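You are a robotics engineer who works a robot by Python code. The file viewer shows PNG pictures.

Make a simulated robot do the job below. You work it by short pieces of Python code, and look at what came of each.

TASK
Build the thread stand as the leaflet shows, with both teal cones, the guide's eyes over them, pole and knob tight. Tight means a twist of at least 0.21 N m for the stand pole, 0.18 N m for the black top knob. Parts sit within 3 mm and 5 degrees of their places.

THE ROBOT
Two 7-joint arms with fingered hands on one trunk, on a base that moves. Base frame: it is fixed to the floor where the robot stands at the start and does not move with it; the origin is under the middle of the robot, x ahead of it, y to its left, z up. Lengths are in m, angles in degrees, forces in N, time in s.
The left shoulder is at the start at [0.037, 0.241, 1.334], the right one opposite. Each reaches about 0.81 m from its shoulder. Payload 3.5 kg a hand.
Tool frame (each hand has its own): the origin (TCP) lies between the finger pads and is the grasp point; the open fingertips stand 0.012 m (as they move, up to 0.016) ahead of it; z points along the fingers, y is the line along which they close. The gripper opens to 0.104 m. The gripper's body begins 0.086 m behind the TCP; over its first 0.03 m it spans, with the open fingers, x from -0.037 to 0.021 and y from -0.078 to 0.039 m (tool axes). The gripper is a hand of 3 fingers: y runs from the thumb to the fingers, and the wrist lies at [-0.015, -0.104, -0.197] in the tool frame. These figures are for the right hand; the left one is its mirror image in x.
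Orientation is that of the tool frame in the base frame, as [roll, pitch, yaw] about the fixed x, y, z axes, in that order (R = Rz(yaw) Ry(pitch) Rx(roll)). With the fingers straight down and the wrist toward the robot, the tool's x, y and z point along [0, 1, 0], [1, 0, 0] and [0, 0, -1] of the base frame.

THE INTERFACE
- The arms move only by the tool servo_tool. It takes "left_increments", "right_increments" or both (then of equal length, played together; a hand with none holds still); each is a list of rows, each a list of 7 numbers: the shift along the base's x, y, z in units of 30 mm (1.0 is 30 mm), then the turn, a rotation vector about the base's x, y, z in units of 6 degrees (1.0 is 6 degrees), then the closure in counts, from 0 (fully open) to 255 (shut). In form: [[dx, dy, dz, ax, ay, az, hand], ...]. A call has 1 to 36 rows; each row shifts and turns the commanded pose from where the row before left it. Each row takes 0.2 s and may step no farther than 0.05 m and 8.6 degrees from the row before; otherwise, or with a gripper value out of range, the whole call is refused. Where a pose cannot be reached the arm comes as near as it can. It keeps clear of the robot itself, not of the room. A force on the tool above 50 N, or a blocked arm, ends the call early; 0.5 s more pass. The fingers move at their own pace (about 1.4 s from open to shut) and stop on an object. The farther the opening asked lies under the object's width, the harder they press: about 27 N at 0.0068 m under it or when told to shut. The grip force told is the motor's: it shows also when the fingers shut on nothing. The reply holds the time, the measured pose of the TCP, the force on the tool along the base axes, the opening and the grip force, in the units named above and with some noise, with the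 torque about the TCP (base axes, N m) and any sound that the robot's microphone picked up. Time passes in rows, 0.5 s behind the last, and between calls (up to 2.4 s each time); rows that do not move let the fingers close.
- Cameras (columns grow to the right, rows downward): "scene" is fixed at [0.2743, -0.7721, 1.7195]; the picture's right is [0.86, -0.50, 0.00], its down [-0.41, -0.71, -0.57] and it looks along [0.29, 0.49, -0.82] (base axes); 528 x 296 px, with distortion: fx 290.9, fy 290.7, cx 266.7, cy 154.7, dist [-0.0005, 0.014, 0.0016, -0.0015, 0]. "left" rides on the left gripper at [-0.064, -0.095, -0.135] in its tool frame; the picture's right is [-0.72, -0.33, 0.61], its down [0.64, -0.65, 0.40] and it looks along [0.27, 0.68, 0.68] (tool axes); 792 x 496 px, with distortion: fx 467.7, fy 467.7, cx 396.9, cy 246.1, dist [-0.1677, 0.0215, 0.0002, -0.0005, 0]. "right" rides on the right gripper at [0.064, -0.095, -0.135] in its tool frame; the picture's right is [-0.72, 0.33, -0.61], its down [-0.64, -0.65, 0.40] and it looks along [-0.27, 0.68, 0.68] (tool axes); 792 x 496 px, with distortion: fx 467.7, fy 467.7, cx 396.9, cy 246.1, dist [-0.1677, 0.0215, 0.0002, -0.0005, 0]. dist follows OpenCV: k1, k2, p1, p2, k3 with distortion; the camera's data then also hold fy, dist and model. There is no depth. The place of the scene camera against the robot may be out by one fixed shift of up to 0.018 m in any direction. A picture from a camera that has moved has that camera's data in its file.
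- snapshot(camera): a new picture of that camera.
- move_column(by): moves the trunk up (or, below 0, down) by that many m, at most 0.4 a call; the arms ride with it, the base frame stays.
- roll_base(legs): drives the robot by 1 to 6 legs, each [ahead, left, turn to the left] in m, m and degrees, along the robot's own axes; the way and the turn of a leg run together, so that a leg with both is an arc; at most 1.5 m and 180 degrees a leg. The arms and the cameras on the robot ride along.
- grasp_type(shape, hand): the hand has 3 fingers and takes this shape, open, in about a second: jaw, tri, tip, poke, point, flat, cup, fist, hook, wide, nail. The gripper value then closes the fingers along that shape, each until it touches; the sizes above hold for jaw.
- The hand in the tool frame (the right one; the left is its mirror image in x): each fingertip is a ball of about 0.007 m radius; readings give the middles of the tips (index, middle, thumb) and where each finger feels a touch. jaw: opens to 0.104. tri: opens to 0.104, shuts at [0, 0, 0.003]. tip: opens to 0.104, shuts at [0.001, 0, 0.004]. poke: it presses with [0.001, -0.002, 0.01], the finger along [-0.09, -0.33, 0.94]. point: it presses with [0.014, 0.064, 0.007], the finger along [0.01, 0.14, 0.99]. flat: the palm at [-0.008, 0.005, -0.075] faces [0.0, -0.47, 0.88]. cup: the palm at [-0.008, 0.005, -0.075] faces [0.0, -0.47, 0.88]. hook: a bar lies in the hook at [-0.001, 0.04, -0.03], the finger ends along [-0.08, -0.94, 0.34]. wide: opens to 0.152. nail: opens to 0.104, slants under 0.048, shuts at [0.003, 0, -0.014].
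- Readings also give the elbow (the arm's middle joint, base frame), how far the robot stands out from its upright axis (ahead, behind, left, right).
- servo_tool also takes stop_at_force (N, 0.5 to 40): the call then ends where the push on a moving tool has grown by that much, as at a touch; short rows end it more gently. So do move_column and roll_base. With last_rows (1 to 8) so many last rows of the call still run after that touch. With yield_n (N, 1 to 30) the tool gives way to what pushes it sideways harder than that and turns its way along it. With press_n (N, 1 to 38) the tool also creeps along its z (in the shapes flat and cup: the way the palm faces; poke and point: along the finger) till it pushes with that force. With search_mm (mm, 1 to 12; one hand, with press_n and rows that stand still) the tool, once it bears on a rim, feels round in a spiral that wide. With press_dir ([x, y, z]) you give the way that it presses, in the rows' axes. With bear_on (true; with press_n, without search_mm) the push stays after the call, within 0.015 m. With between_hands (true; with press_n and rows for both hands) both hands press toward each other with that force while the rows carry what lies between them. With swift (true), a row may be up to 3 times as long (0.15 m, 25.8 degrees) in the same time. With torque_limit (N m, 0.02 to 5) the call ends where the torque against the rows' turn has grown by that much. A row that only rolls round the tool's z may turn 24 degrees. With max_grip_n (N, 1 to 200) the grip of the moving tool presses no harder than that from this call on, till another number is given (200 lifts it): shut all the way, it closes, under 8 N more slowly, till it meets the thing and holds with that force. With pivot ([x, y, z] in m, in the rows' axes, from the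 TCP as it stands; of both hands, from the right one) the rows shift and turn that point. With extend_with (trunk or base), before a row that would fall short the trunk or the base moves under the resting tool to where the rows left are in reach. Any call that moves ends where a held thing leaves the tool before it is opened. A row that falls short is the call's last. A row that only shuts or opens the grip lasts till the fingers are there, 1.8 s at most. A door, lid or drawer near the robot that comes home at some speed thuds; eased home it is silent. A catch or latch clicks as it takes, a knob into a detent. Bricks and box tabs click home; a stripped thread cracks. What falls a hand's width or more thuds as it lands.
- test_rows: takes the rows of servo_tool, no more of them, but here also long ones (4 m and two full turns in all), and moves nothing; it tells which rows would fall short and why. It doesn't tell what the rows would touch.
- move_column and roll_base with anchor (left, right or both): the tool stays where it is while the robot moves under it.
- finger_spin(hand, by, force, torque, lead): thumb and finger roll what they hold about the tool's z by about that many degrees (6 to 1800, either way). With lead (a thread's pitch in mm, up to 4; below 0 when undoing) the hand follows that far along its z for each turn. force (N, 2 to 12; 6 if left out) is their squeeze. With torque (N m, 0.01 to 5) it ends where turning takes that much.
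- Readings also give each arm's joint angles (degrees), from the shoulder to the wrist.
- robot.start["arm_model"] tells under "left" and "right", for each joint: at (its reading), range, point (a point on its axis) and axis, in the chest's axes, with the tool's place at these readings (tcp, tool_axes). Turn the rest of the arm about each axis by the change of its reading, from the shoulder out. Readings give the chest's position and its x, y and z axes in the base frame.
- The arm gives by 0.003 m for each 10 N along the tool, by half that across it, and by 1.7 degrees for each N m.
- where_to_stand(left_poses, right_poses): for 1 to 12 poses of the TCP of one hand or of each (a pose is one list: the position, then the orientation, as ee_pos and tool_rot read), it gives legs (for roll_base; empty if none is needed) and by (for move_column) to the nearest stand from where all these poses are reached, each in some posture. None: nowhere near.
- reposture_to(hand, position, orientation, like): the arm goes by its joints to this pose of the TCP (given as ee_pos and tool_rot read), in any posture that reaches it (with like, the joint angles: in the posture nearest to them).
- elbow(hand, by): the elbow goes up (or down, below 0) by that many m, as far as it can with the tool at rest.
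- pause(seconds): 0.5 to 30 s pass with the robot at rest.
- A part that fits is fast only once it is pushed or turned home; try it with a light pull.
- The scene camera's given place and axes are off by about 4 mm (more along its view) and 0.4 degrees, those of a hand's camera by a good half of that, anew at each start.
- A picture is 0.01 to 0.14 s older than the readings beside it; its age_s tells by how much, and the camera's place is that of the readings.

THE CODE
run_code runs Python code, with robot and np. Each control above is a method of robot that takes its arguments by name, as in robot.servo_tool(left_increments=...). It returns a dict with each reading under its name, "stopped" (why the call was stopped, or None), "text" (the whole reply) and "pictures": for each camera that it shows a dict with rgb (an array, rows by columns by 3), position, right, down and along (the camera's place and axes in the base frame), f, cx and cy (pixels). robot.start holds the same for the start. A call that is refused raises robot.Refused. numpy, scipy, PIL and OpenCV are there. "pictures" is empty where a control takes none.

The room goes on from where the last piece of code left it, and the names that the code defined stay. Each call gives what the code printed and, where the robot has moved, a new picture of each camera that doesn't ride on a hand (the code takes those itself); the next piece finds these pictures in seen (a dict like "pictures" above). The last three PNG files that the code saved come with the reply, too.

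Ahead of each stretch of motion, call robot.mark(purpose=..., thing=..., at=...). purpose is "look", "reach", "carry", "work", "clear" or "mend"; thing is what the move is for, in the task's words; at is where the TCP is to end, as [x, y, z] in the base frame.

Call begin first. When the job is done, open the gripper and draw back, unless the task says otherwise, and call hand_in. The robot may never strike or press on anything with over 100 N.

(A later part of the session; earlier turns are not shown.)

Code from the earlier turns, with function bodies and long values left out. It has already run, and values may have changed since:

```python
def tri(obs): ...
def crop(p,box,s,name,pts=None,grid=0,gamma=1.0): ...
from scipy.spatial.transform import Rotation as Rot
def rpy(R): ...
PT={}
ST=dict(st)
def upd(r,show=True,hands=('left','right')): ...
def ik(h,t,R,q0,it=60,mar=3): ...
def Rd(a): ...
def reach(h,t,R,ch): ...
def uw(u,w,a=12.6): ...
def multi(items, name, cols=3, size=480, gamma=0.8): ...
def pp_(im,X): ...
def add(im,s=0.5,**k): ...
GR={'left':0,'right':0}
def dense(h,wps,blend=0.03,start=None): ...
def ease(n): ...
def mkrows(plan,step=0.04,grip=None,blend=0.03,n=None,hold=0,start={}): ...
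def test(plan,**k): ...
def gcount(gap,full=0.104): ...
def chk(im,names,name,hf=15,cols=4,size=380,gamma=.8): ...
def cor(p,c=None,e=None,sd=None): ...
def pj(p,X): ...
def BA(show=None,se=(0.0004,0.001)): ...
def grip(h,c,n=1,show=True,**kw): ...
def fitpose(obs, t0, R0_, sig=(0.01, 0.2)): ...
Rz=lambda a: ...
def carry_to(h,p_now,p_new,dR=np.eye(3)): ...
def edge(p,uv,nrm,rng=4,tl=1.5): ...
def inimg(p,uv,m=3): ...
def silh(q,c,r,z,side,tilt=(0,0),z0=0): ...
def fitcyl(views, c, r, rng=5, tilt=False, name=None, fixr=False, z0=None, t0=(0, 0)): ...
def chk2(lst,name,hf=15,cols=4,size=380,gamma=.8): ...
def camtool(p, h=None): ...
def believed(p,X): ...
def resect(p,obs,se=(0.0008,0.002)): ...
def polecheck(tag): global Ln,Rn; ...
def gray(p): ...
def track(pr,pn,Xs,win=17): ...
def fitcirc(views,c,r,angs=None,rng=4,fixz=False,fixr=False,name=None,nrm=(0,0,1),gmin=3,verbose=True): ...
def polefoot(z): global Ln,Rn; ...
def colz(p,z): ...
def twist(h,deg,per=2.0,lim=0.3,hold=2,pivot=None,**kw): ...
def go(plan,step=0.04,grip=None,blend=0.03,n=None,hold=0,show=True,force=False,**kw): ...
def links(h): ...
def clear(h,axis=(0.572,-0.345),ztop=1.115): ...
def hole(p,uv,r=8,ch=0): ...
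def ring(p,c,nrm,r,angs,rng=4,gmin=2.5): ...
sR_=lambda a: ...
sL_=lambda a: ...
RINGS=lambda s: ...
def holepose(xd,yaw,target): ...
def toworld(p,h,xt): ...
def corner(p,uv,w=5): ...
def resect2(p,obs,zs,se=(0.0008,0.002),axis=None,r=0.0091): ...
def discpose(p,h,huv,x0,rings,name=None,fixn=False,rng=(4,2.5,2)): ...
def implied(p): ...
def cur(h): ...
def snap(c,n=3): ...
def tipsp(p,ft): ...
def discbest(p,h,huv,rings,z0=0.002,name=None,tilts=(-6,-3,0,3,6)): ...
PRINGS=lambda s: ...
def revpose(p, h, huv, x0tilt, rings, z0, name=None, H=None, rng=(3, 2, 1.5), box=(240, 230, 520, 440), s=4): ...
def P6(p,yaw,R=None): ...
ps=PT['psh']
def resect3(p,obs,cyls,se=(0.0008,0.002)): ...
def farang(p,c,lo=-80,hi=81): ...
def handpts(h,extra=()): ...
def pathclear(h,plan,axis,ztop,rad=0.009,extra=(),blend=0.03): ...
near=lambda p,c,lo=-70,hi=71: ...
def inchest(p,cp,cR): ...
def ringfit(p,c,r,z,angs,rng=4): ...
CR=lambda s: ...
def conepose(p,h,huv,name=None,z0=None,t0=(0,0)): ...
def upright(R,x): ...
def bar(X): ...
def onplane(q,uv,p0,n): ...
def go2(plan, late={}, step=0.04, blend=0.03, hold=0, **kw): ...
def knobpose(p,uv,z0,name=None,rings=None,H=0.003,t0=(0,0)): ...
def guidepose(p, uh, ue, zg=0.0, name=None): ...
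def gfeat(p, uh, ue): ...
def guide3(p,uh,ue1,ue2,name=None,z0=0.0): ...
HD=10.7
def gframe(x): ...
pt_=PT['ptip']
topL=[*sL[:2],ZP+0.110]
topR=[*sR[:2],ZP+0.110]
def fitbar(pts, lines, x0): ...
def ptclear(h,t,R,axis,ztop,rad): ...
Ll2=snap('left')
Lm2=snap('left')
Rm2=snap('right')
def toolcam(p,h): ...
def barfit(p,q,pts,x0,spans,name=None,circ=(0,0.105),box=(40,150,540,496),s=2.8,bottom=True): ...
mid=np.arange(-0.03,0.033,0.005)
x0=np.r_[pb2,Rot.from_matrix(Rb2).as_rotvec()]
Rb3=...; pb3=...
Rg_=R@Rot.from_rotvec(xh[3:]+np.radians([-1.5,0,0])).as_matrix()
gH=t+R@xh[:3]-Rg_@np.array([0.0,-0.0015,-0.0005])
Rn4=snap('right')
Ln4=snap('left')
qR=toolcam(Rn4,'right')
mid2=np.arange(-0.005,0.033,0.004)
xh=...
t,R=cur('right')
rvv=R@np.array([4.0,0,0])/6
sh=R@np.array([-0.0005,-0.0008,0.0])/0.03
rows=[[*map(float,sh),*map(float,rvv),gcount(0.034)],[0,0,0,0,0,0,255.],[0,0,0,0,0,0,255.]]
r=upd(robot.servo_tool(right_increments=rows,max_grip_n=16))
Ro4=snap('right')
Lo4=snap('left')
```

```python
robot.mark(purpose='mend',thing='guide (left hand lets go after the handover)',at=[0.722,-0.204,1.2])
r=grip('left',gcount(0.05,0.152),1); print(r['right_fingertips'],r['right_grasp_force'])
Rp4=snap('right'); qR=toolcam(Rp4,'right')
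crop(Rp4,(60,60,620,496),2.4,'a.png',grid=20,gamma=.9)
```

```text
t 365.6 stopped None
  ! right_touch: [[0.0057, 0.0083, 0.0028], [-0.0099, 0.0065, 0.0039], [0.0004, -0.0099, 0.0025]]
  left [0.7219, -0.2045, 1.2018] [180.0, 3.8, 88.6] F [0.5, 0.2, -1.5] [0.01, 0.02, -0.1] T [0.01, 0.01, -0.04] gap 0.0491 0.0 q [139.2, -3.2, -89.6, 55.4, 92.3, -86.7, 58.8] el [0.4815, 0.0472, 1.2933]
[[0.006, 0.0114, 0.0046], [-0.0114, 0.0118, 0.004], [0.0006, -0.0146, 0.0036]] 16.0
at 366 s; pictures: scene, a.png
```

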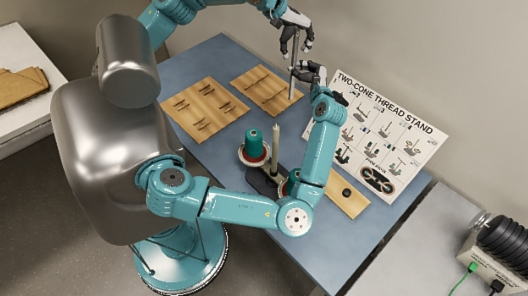

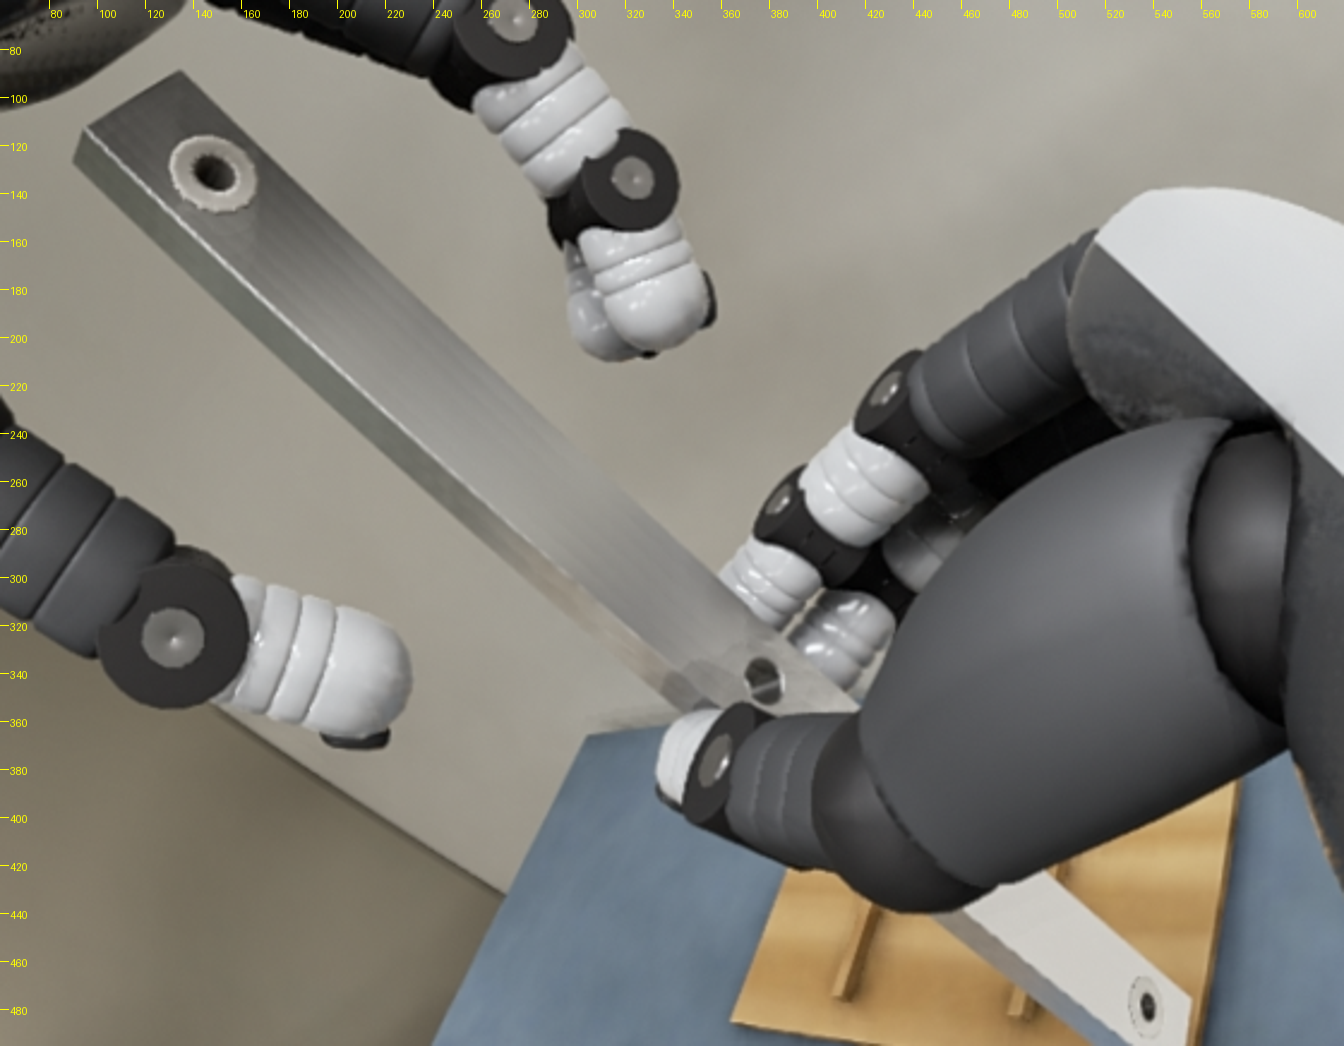

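```python
SP=[((0.009,0),np.arange(0.015,0.118,0.006)),((-0.009,0),np.arange(0.05,0.118,0.006)),((-0.009,0.008),np.arange(0.02,0.118,0.006))]
def barR(p,x0,pts=None,name=None):
    return barfit(p,toolcam(p,'right'),pts,x0,SP,name,circ=(0,0.105,-0.105),box=(60,60,600,496),s=2.4)
xh=barR(Rp4,np.r_[0,0,0.,0,0,0],[((0,0,0),(378,343)),((0.105,0,0),(148,131.5)),((-0.105,0,0),(537.7,479)),((0.12,0.009,0),(134.7,88.3)),((0.12,-0.009,0),(95,112.5))],'a.png')
GRr=Rot.from_rotvec(xh[3:]).as_matrix()
RGr=Rd(HD)@GRr.T; hGr=np.array([pt_[0],pt_[1],1.1335])+[0.0003,-0.001,0]-RGr@xh[:3]; print(hGr,rpy(RGr))
PHI=40; RHold=Rd(HD)@Rot.from_euler('y',-PHI,degrees=True).as_matrix(); print(RHold)
ax2=Rd(HD)[:,0]
pHold=np.array([ps[0],ps[1],1.1005])+0.095*ax2-RHold@[0,0,0.0035]
pWait=pHold-RHold[:,2]*0.085+0.04*ax2; print(pHold,pWait)
tR,RR=cur('right'); tL,RL=cur('left')
def slerp(A,B,f): return Rot.from_rotvec(Rot.from_matrix(B@A.T).as_rotvec()*f).as_matrix()@A
planR=[(tR+[-0.005,-0.045,0.015],slerp(RR,RGr,0.05)),(np.array([0.67,-0.31,1.19]),slerp(RR,RGr,0.75)),(hGr+[0.02,0,0.035],RGr),(hGr+[0,0,0.02],RGr),(hGr,RGr)]
planL=[(tL+RL[:,0]*0.07,RL),(np.array([0.64,-0.09,1.20]),slerp(RL,RHold,0.5)),(pWait,RHold)]
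rows=mkrows({'left':planL,'right':planR},0.035,None,0.02)
def play(h,rows):
    t,R=cur(h); o=[]
    for r in rows[h+'_increments']:
        t=t+np.array(r[:3])*0.03; R=Rot.from_rotvec(np.radians(np.array(r[3:6])*6)).as_matrix()@R; o.append((t,R))
    return o
for (a,A),(b,B) in zip(play('left',rows),play('right',rows)):
    barp=[b+B@np.array([s,0,0.004]) for s in np.arange(-0.12,0.121,0.01)]
    dl=min(np.linalg.norm(a+A@p-x)-r-0.009 for p,r in handpts('left') for x in barp)
    hh_=min(np.linalg.norm(a+A@p-b-B@p2)-r-r2 for p,r in handpts('left') for p2,r2 in handpts('right'))
    dp=min(np.hypot(max(np.linalg.norm(x[:2]-ps[:2])-0.009,0),max(x[2]-1.1145,0)) for x in barp)-0.004
    print(np.round(b,3),'bar-left %.3f hands %.3f bar-pole %.3f hand-pole %.3f'%(dl,hh_,dp,ptclear('right',b,B,ps,1.115,0.009)))
print(robot.test_rows(**rows)['text'])
```

```text
bar [ 0.0006 -0.0028 -0.0011] rotvec deg [3.85 3.04 1.11] n 101 med 0.25 pts [ 0.1 -0.2  1.1  0.5  0.1  0.5 -0.2 -0.5 -0.7 -1.6]
[ 0.5749 -0.3443  1.1326] [176.1748   3.0726 101.7078]
[[-0.1422  0.9826  0.1193]
 [ 0.7527  0.1857 -0.6316]
 [-0.6428  0.     -0.766 ]]
[ 0.5536 -0.2477  1.1032] [ 0.5361 -0.1547  1.1683]
[ 0.723 -0.216  1.151] bar-left -0.013 hands 0.022 bar-pole 0.171 hand-pole 0.097
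[ 0.72  -0.241  1.16 ] bar-left 0.007 hands 0.034 bar-pole 0.154 hand-pole 0.105
[ 0.715 -0.253  1.164] bar-left 0.028 hands 0.058 bar-pole 0.143 hand-pole 0.107
[ 0.71  -0.259  1.167] bar-left 0.041 hands 0.080 bar-pole 0.136 hand-pole 0.110
[ 0.705 -0.265  1.17 ] bar-left 0.052 hands 0.098 bar-pole 0.131 hand-pole 0.108
[ 0.7   -0.272  1.173] bar-left 0.060 hands 0.113 bar-pole 0.126 hand-pole 0.108
[ 0.696 -0.278  1.176] bar-left 0.067 hands 0.127 bar-pole 0.121 hand-pole 0.107
[ 0.691 -0.284  1.178] bar-left 0.076 hands 0.142 bar-pole 0.117 hand-pole 0.102
[ 0.686 -0.29   1.181] bar-left 0.084 hands 0.158 bar-pole 0.114 hand-pole 0.098
[ 0.681 -0.297  1.184] bar-left 0.088 hands 0.163 bar-pole 0.112 hand-pole 0.094
[ 0.676 -0.303  1.187] bar-left 0.084 hands 0.158 bar-pole 0.111 hand-pole 0.090
[ 0.67  -0.309  1.189] bar-left 0.075 hands 0.147 bar-pole 0.109 hand-pole 0.086
[ 0.652 -0.318  1.185] bar-left 0.069 hands 0.136 bar-pole 0.094 hand-pole 0.070
[ 0.631 -0.328  1.178] bar-left 0.066 hands 0.125 bar-pole 0.075 hand-pole 0.054
[ 0.61  -0.338  1.172] bar-left 0.066 hands 0.116 bar-pole 0.057 hand-pole 0.043
[ 0.587 -0.344  1.161] bar-left 0.068 hands 0.110 bar-pole 0.039 hand-pole 0.033
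[ 0.576 -0.344  1.144] bar-left 0.067 hands 0.110 bar-pole 0.021 hand-pole 0.020
[ 0.575 -0.344  1.133] bar-left 0.068 hands 0.110 bar-pole 0.010 hand-pole 0.012
every row is in reach
left fingertips at the last pose, as now bent (base frame): [[0.568, -0.155, 1.17], [0.566, -0.143, 1.159], [0.503, -0.161, 1.166]]
right fingertips at the last pose, as now bent (base frame): [[0.583, -0.337, 1.131], [0.587, -0.354, 1.132], [0.558, -0.348, 1.131]]
at 366 s; pictures: scene, a.png
```

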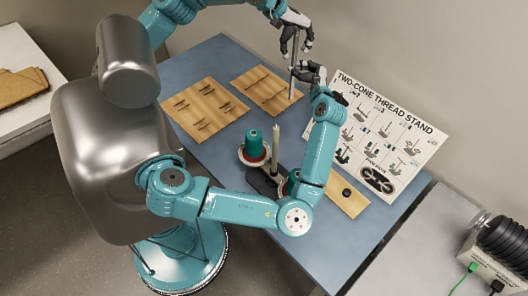

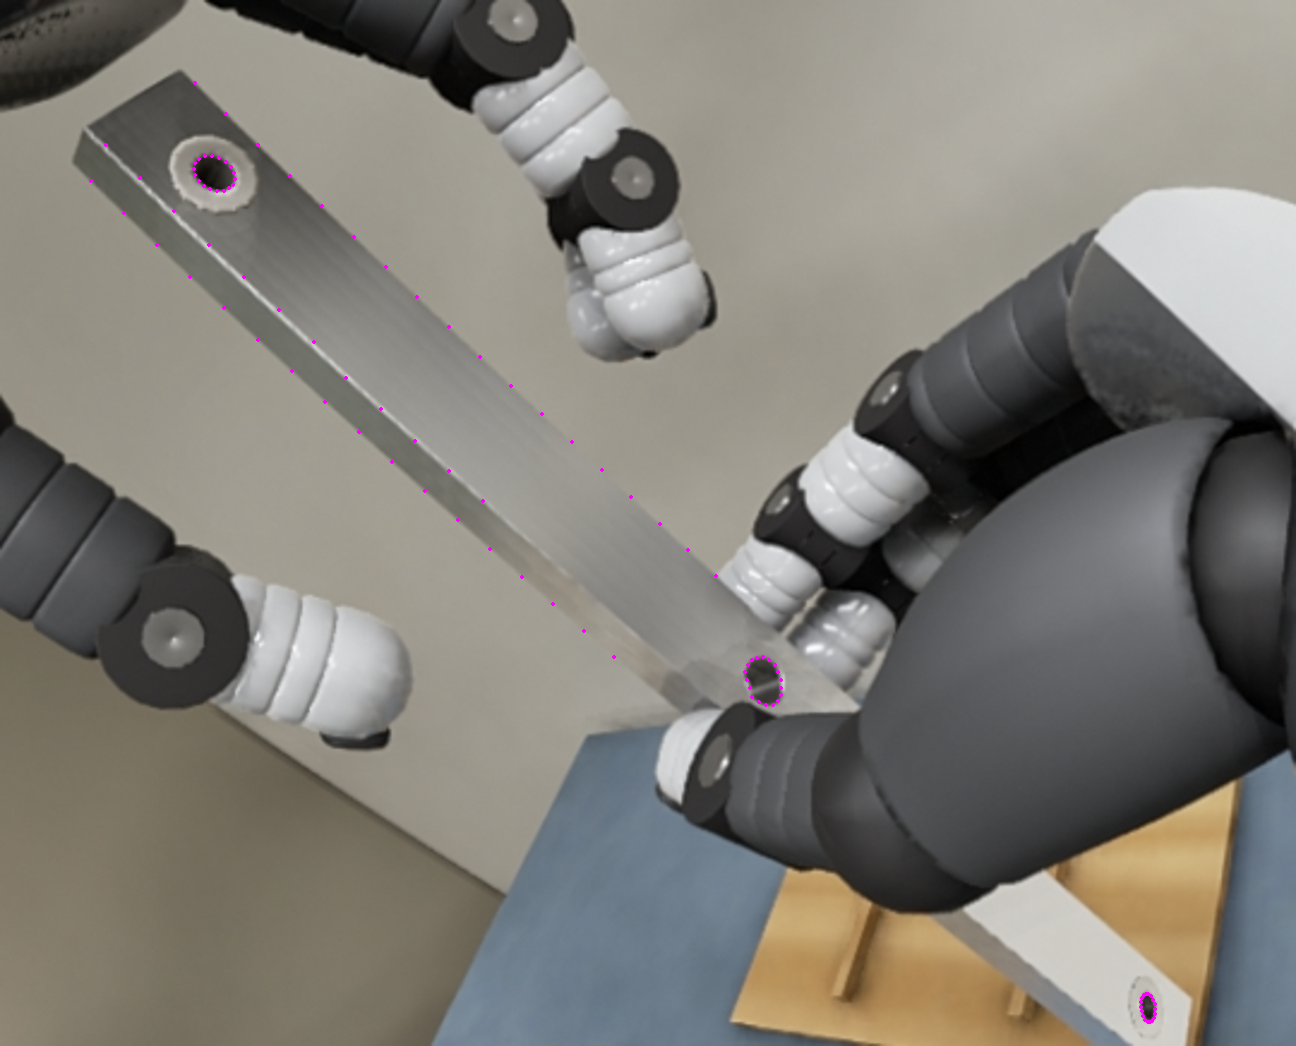

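```python
planR[0]=(tR+[-0.005,-0.045,-0.006],slerp(RR,RGr,0.03))
robot.mark(purpose='carry',thing='guide to the top stud of the pole',at=[float(v) for v in hGr])
r=go({'left':planL,'right':planR},step=0.03,blend=0.02)
print(clear('right'),clear('left'))
Rq4=snap('right'); Lq4=snap('left')
crop(Rq4,(0,0,792,496),1.7,'a.png',pts=[pp_(Rq4,PT[n]) for n in('A','B','C1','C2','LL','UL','psh','ptip')]+[pp_(Rq4,topL),pp_(Rq4,topR)],grid=50,gamma=.9)
crop(Lq4,(0,0,792,496),1.7,'b.png',pts=[pp_(Lq4,PT[n]) for n in('A','B','C1','C2','LL','UL','psh','ptip')]+[pp_(Lq4,topL),pp_(Lq4,topR)],grid=50,gamma=.9)
```

```text
t 370.2 stopped None
  ! right_touch: [[0.0058, 0.0082, 0.0031], [-0.0102, 0.0076, 0.0028], [0.0003, -0.0106, 0.0027]]
  left [0.5375, -0.1545, 1.1691] [-179.9, 40.3, 100.6] F [0.4, -1.0, 0.3]  T [0.01, -0.02, 0.02] gap 0.0497 0.1 q [141.8, 34.9, -80.9, 132.9, 85.1, -73.8, 132.0] el [0.4337, 0.2424, 1.2922]
  right [0.5727, -0.3447, 1.134] [176.0, 3.0, 101.5] F [-0.4, -0.6, -1.3]  T [0.0, 0.03, 0.02] gap 0.0124 15.9 q [121.3, 54.5, -61.6, 130.4, 88.8, -101.6, 62.9] el [0.4306, -0.6218, 1.1958]
(np.float64(0.185), array([ 0.4948, -0.3687,  1.2817])) (np.float64(0.351), array([ 0.4458, -0.0595,  1.2758]))
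at 370 s; pictures: scene, a.png, b.png
```

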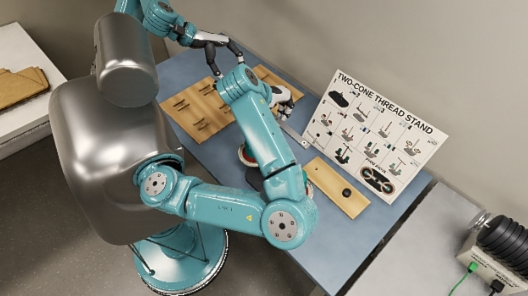

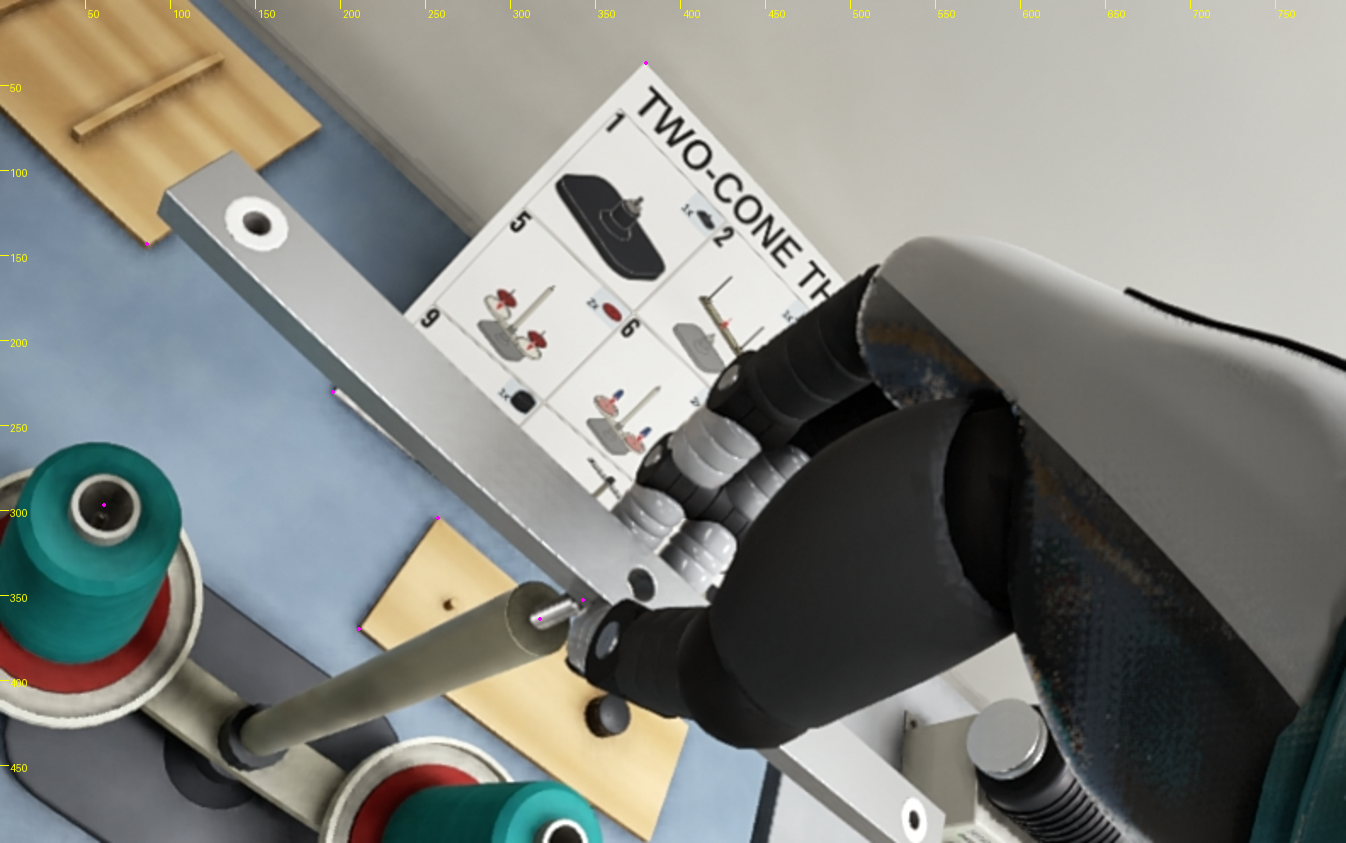

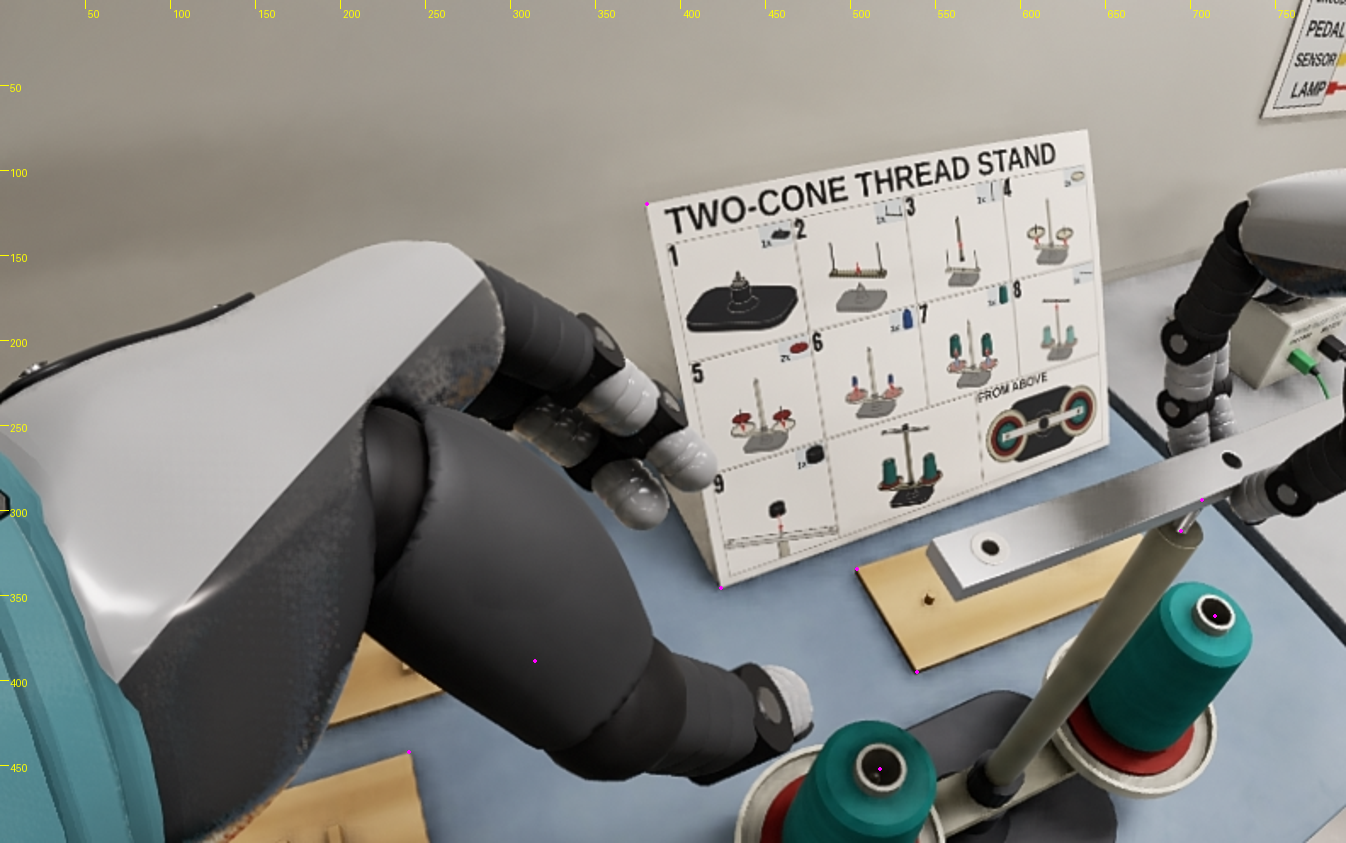

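```python
its=[(Rq4,pp_(Rq4,PT[x]),10,[pp_(Rq4,PT[x])]) for x in('A','C1','C2','UL')]+[(Lq4,pp_(Lq4,PT[x]),10,[pp_(Lq4,PT[x])]) for x in('C1','C2','LL','UL')]
print([np.round(i[1],1).tolist() for i in its]); multi(its,'a.png',cols=4,size=360)
circ_=lambda c,r,n=24:[np.array([c[0]+r*np.cos(a),c[1]+r*np.sin(a),c[2]]) for a in np.linspace(0,2*np.pi,n,endpoint=False)]
multi([(Rq4,(340,360),50,[pp_(Rq4,x) for x in circ_(ps,0.0091)]),(Lq4,(708,295),40,[pp_(Lq4,x) for x in circ_(ps,0.0091)])],'b.png',cols=2,size=720)
xh=barR(Rq4,xh,[((0,0,0),(377,344)),((0.105,0,0),(151.5,131.5)),((-0.105,0,0),(537.5,482)),((0.12,0.009,0),(137,89)),((0.12,-0.009,0),(97.5,112.5))],'c.png')
```

```text
[[85.7, 143.0], [257.3, 304.2], [210.6, 369.3], [379.4, 36.8], [503.6, 334.0], [538.9, 394.6], [423.6, 345.5], [380.2, 119.5]]
bar [ 0.0007 -0.0029 -0.0007] rotvec deg [1.84 2.76 1.89] n 101 med 0.48 pts [ 0.1 -0.8 -0.9  0.  -0.1  0.4  0.  -1.7 -1.2 -1.6]
at 370 s; pictures: a.png, b.png, c.png
```

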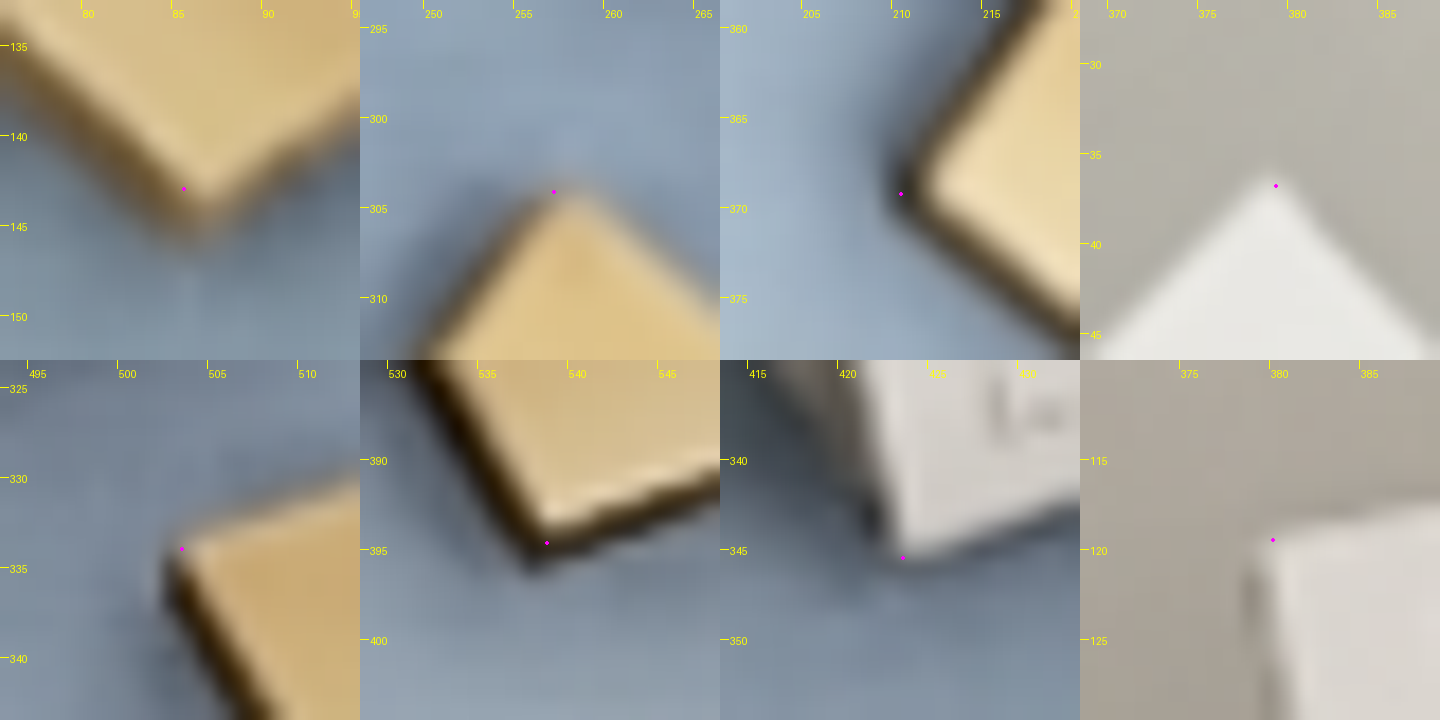

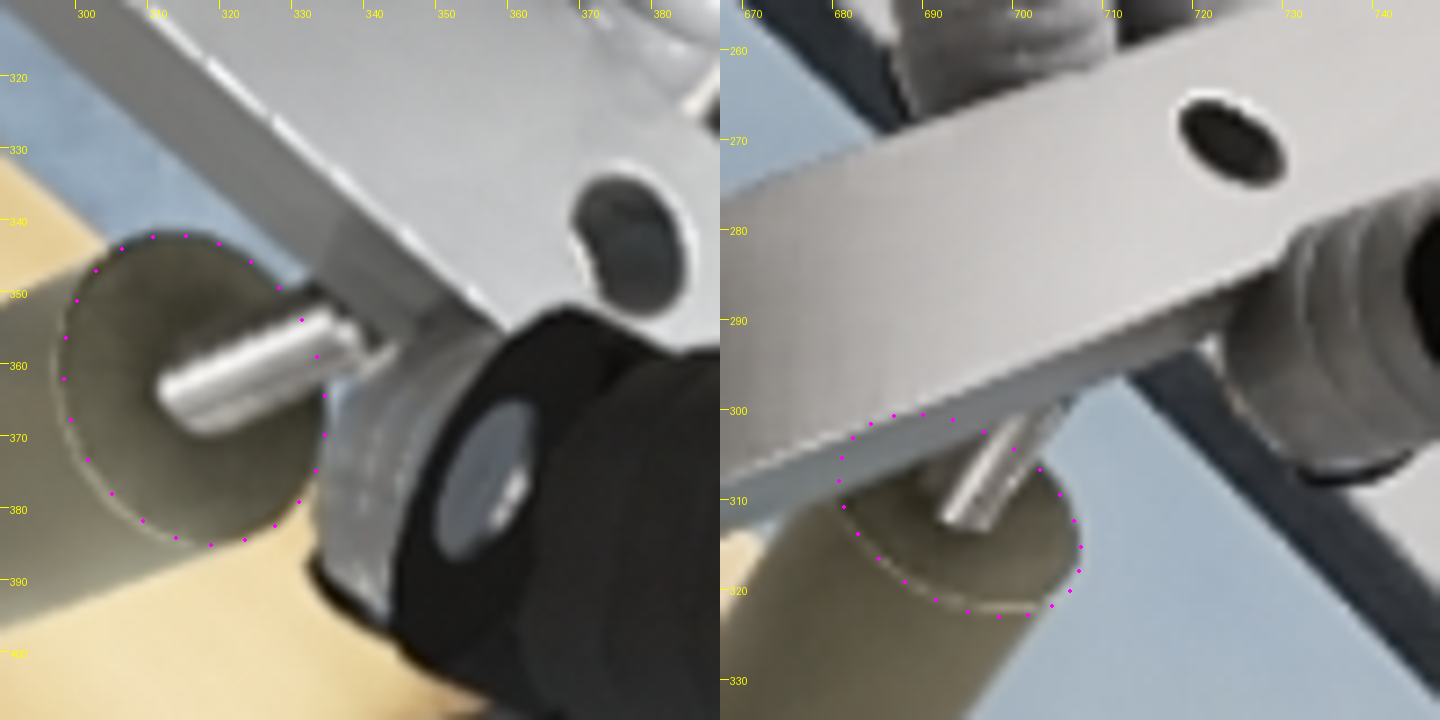

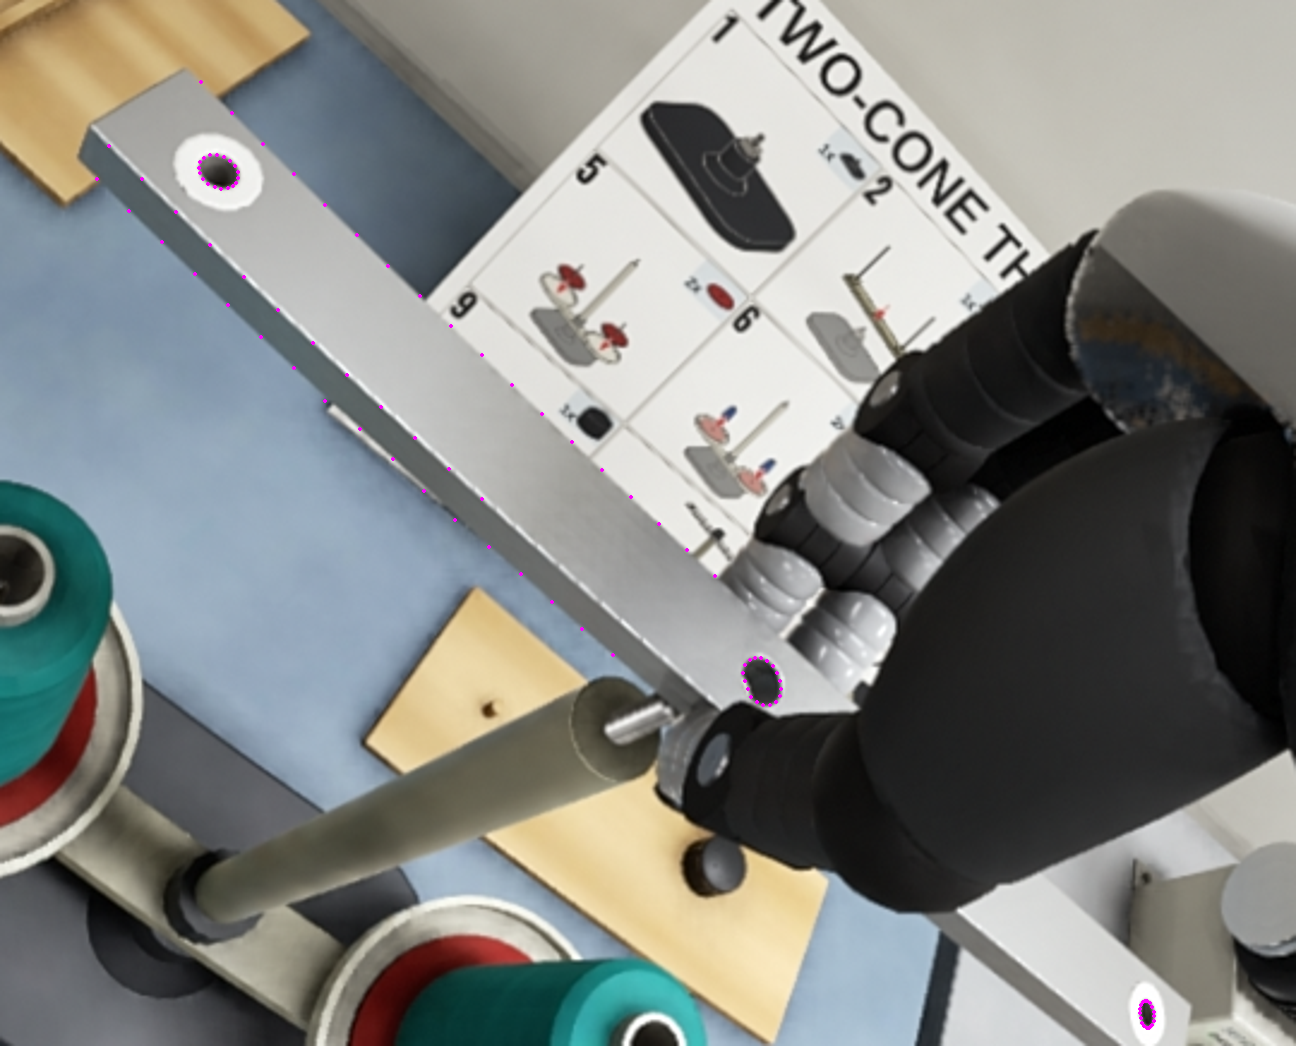

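```python
PT['psh']=np.array([0.5716,-0.3433,1.0965]); ps=PT['psh']
a_=pp_(Rq4,[0.5717,-0.3432,1.0968])+[-0.8,-0.3]; b_=pp_(Lq4,[0.5717,-0.3432,1.0968])+[-0.1,-0.6]; print(a_,b_)
resect(Rq4,[('A',(86.7,143.8)),('C1',(257.7,303.5)),('C2',(211.4,369.1)),('UL',(379.2,35.8)),('psh',a_),('psh',a_)],se=(0.002,0.003))
resect(Lq4,[('C1',(503.0,333.8)),('C2',(538.7,394.0)),('LL',(423.3,345.6)),('UL',(379.6,119.2)),('psh',b_),('psh',b_)],se=(0.002,0.003))
Hh,res_=tri([(cor(Rq4),(377.0,343.4)),(cor(Lq4),(724.4,270.1))]); print(Hh,res_,toworld(Rq4,'right',xh[:3]))
e2,res_=tri([(cor(Rq4),(151.3,131.3)),(cor(Lq4),hole(Lq4,(582.5,322),9))]); print(e2,res_,toworld(Rq4,'right',xh[:3]+Rot.from_rotvec(xh[3:]).as_matrix()@[0.105,0,0]))
d=e2-Hh; print('heading',np.degrees(np.arctan2(-d[0],d[1])),'pitch',np.degrees(d[2]/0.105))
t,R=Rq4['tcp']['right']; print((R@Rot.from_rotvec(xh[3:]).as_matrix()))
```

```text
[316.2255 363.0079] [694.1218 311.0113]
resect [ 0.1 -0.5  0.6] [ 0.15  0.13 -0.07] [-0.5 -0.5  0.3  0.3  0.1 -0.2  0.   0.5  0.  -0.   0.  -0. ]
resect [-0.1  0.1 -0.6] [-0.01 -0.02 -0.1 ] [ 0.2 -0.1 -0.1  0.3 -0.  -0.3 -0.   0.  -0.   0.  -0.   0. ]
[ 0.571  -0.3456  1.134 ] [[0.7, -0.4], [-0.0, 0.5]] [ 0.5712 -0.3457  1.1335]
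[ 0.5531 -0.2426  1.1342] [[0.2, -0.1], [0.0, 0.2]] [ 0.5535 -0.2422  1.1333]
heading 9.845854658516382 pitch 0.11679043899595268
[[-0.17    0.9846  0.0416]
 [ 0.9854  0.1701  0.0021]
 [-0.005   0.0413 -0.9991]]
at 370 s; pictures: none, as the robot has not moved
```

```python
t,R=cur('right'); dR_=Rz(0.8)@Rot.from_rotvec(np.radians(1.3)*ax2).as_matrix()
hb=t+R@xh[:3]; R2=dR_@R; print(R2@Rot.from_rotvec(xh[3:]).as_matrix())
p1=hb+[0.0004,0.0023,-0.008]-R2@xh[:3]
r=go({'right':[(p1,R2)]},step=0.005)
def regist(pn,pr,names,win=15):
    track(pr,pn,names,win)
Rr4=snap('right'); Lr4=snap('left'); Lr4['e']=Lq4['e']
its=[(Rr4,pp_(dict(Rr4,e=Rq4['e']),PT[x]),10,[pp_(dict(Rr4,e=Rq4['e']),PT[x])]) for x in('A','C1','C2','UL')]
print([np.round(i[1],1).tolist() for i in its]); multi(its,'a.png',cols=4,size=360)
Rr4['e']=Rq4['e']
multi([(Rr4,(345,355),50,[pp_(Rr4,x) for x in circ_(ps,0.0091)]),(Lr4,(708,295),40,[pp_(Lr4,x) for x in circ_(ps,0.0091)])],'b.png',cols=2,size=720)
print(pp_(Rr4,ps),pp_(Lr4,ps),hole(Lr4,(716,280),10),toworld(Rr4,'right',xh[:3]))
```

```text
[[-0.1839  0.9828  0.0193]
 [ 0.9829  0.1839 -0.0019]
 [-0.0054  0.0186 -0.9998]]
t 371.1 stopped None
  ! right_touch: [[0.006, 0.0084, 0.0029], [-0.0103, 0.0074, 0.0041], [-0.0001, -0.0121, 0.003]]
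  right [0.5734, -0.3442, 1.1256] [177.5, 3.2, 102.4] F [-0.4, -0.4, -0.7]  T [0.02, -0.01, 0.0] gap 0.0124 15.7 q [120.2, 54.2, -62.0, 130.2, 89.0, -101.3, 62.2] el [0.4324, -0.6204, 1.1943]
[[100.2, 132.1], [269.5, 295.7], [221.8, 359.9], [395.9, 28.1]]
[328.9502 355.9769] [694.2316 310.671 ] (np.float64(716.3720275784436), np.float64(280.02667792317436)) [ 0.5702 -0.3453  1.1263]
at 371 s; pictures: scene, a.png, b.png
```

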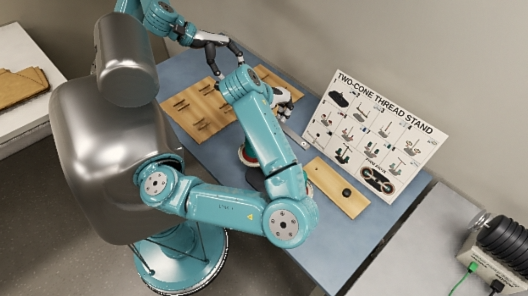

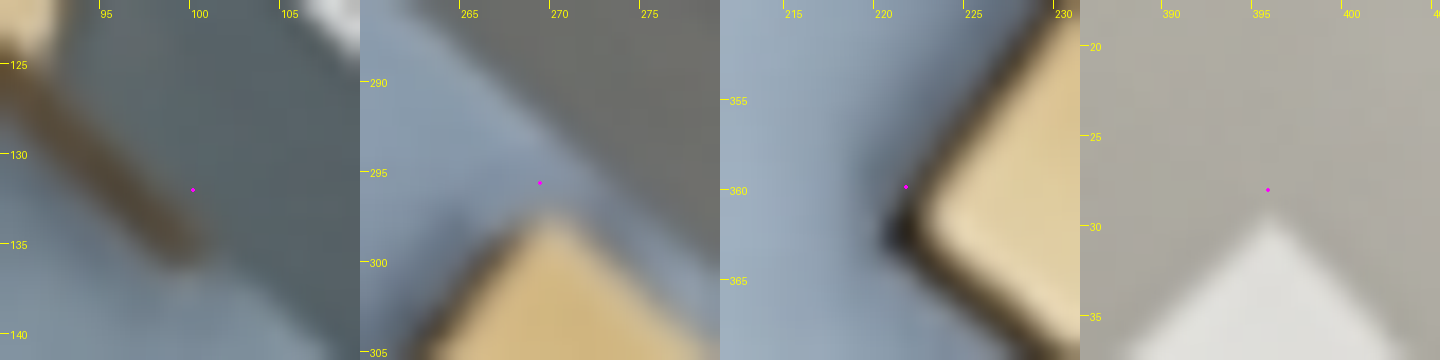

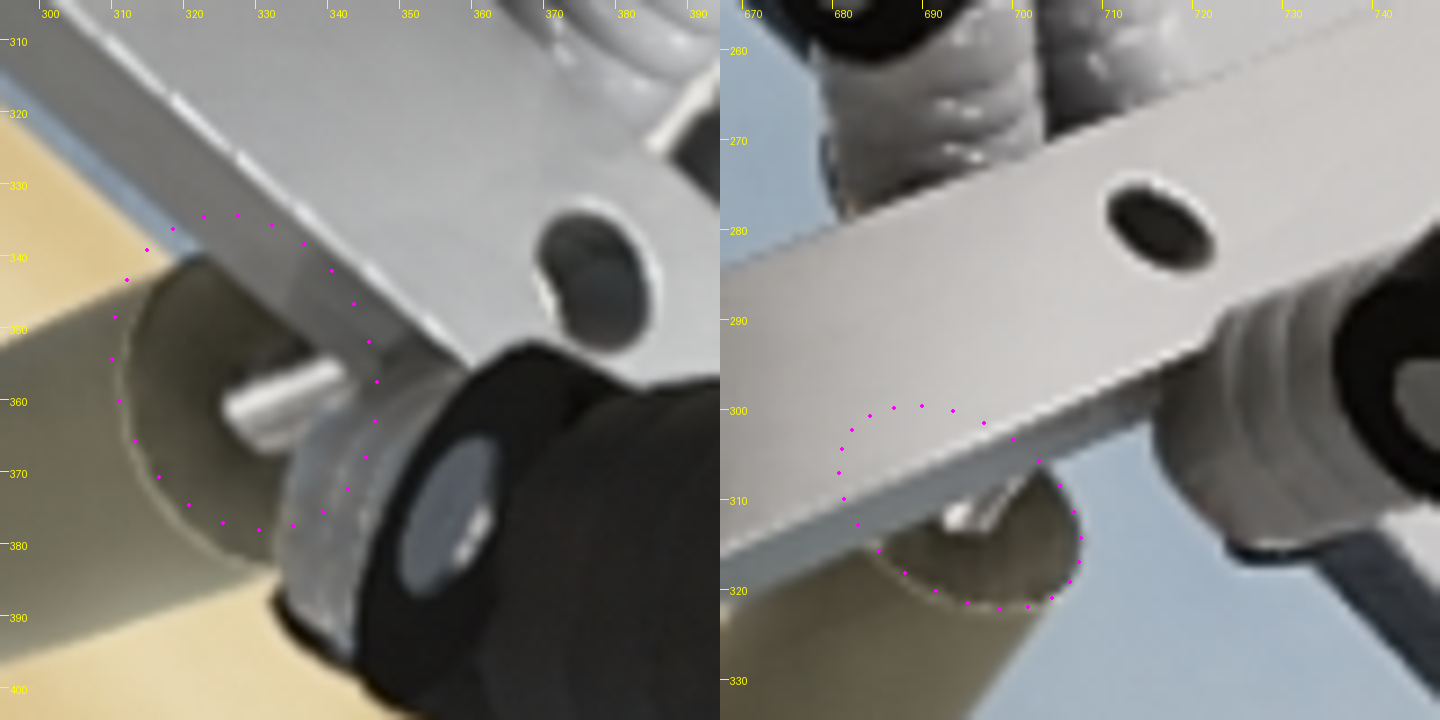

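```python
def circpix(p,c,r,angs,rg=6):
    # pixel of the centre of a horizontal circle, from its edges
    x=fitcirc([(p,angs)],c,r,rng=rg,fixz=True,fixr=True,gmin=2); return pp_(p,x[:3])
resect(Rr4,[('C1',(270.2,296.9)),('C2',(222.2,361.6)),('UL',(396.1,29.0)),('psh',(330.1,360.7)),('psh',(330.1,360.7))],se=(0.002,0.003))
u_=pp_(Lr4,ps)+[0,0.2]
resect(Lr4,[('C1',(503.0,333.8)),('C2',(538.7,394.0)),('LL',(423.3,345.6)),('UL',(379.6,119.2)),('psh',b_),('psh',b_)],se=(0.002,0.003))
Hh,res_=tri([(cor(Rr4),(377.0,343.4)),(cor(Lr4),(716.5,279.6))]); print(Hh,res_,toworld(Rr4,'right',xh[:3]))
multi([(Rr4,(345,355),50,[pp_(Rr4,x) for x in circ_(ps,0.0091)]+[pp_(Rr4,[ps[0],ps[1],Hh[2]])]),(Lr4,(708,295),40,[pp_(Lr4,x) for x in circ_(ps,0.0091)]+[pp_(Lr4,[ps[0],ps[1],Hh[2]])])],'b.png',cols=2,size=720)
```

```text
resect [1.3 1.2 0.6] [ 0.13  0.15 -0.11] [-0.4  0.1 -0.  -0.   0.3  0.1  0.  -0.1  0.  -0.1]
resect [-0.2  0.1 -0.6] [-0.04 -0.06 -0.08] [ 0.2 -0.1 -0.   0.3 -0.  -0.3 -0.1  0.  -0.   0.  -0.   0. ]
[ 0.5707 -0.3435  1.1268] [[0.2, -0.1], [-0.0, 0.1]] [ 0.5713 -0.3437  1.1263]
at 371 s; pictures: b.png
```

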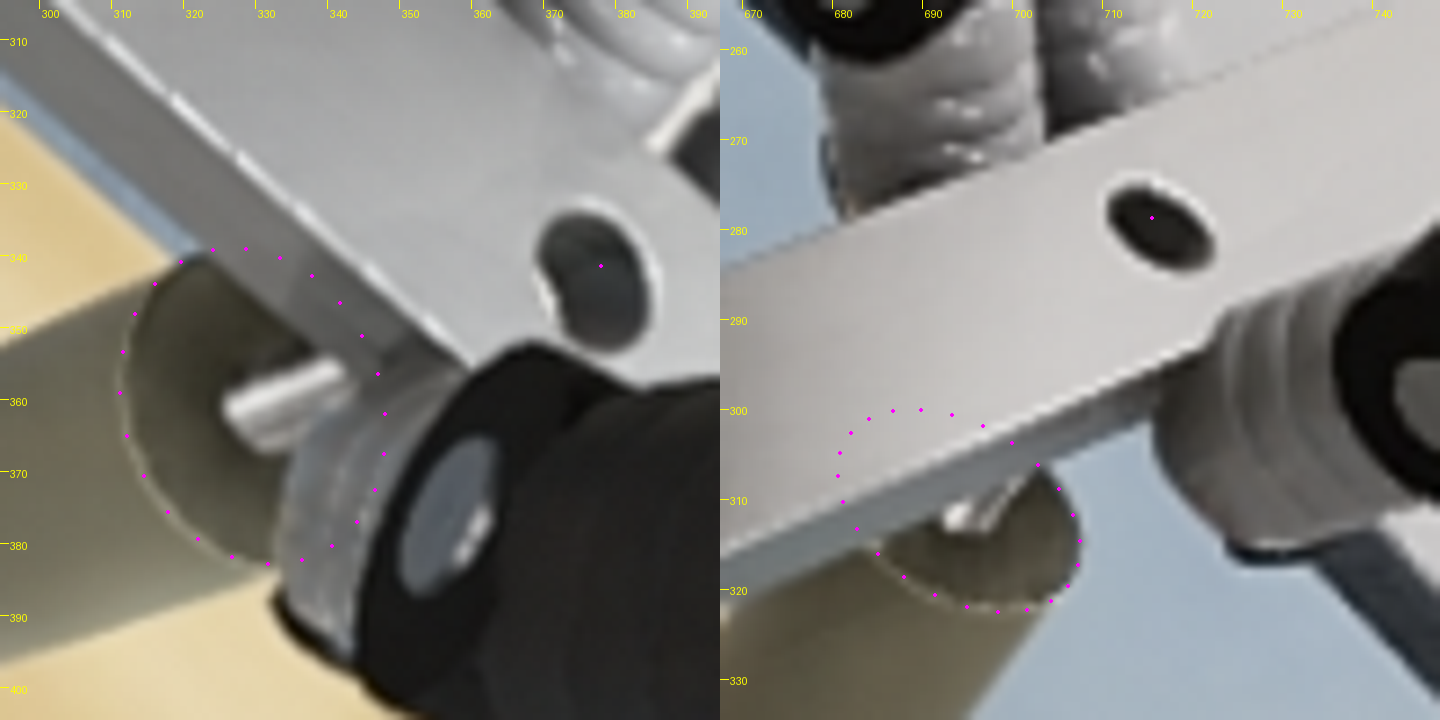

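```python
robot.mark(purpose='carry',thing='guide onto the stud',at=[0.574,-0.344,1.104])
g=float(GR['right'])
rows=[[0.0006/0.03,0.0003/0.03,-0.002/0.03,0,0,0,g]]+[[0,0,-0.003/0.03,0,0,0,g]]*6+[[0,0,-0.0015/0.03,0,0,0,g]]
r=upd(robot.servo_tool(right_increments=rows,stop_at_force=2.5),hands=('right',))
Rs4=snap('right'); Ls4=snap('left'); Ls4['e']=Lr4['e']
multi([(Rs4,(365,345),60,None),(Ls4,(700,300),40,[pp_(Ls4,[ps[0],ps[1],1.1045])])],'b.png',cols=2,size=720)
```

```text
t 373.6 stopped stopped in row 8 (right hand): the force on the tool changed by as much as was asked; the commanded pose now lies on the row's line, as far along as the tool got
  ! right_touch: [[0.0059, 0.008, 0.0026], [-0.0098, 0.0069, 0.0045], [0.0009, -0.0104, 0.0031]]
  right [0.5738, -0.3416, 1.1062] [177.4, 3.1, 102.4] F [0.3, -0.6, -0.7]  T [0.0, -0.01, -0.01] gap 0.0119 15.9 q [117.6, 55.3, -63.0, 133.1, 86.4, -99.5, 63.4] el [0.4308, -0.623, 1.1822]
at 374 s; pictures: scene, b.png
```

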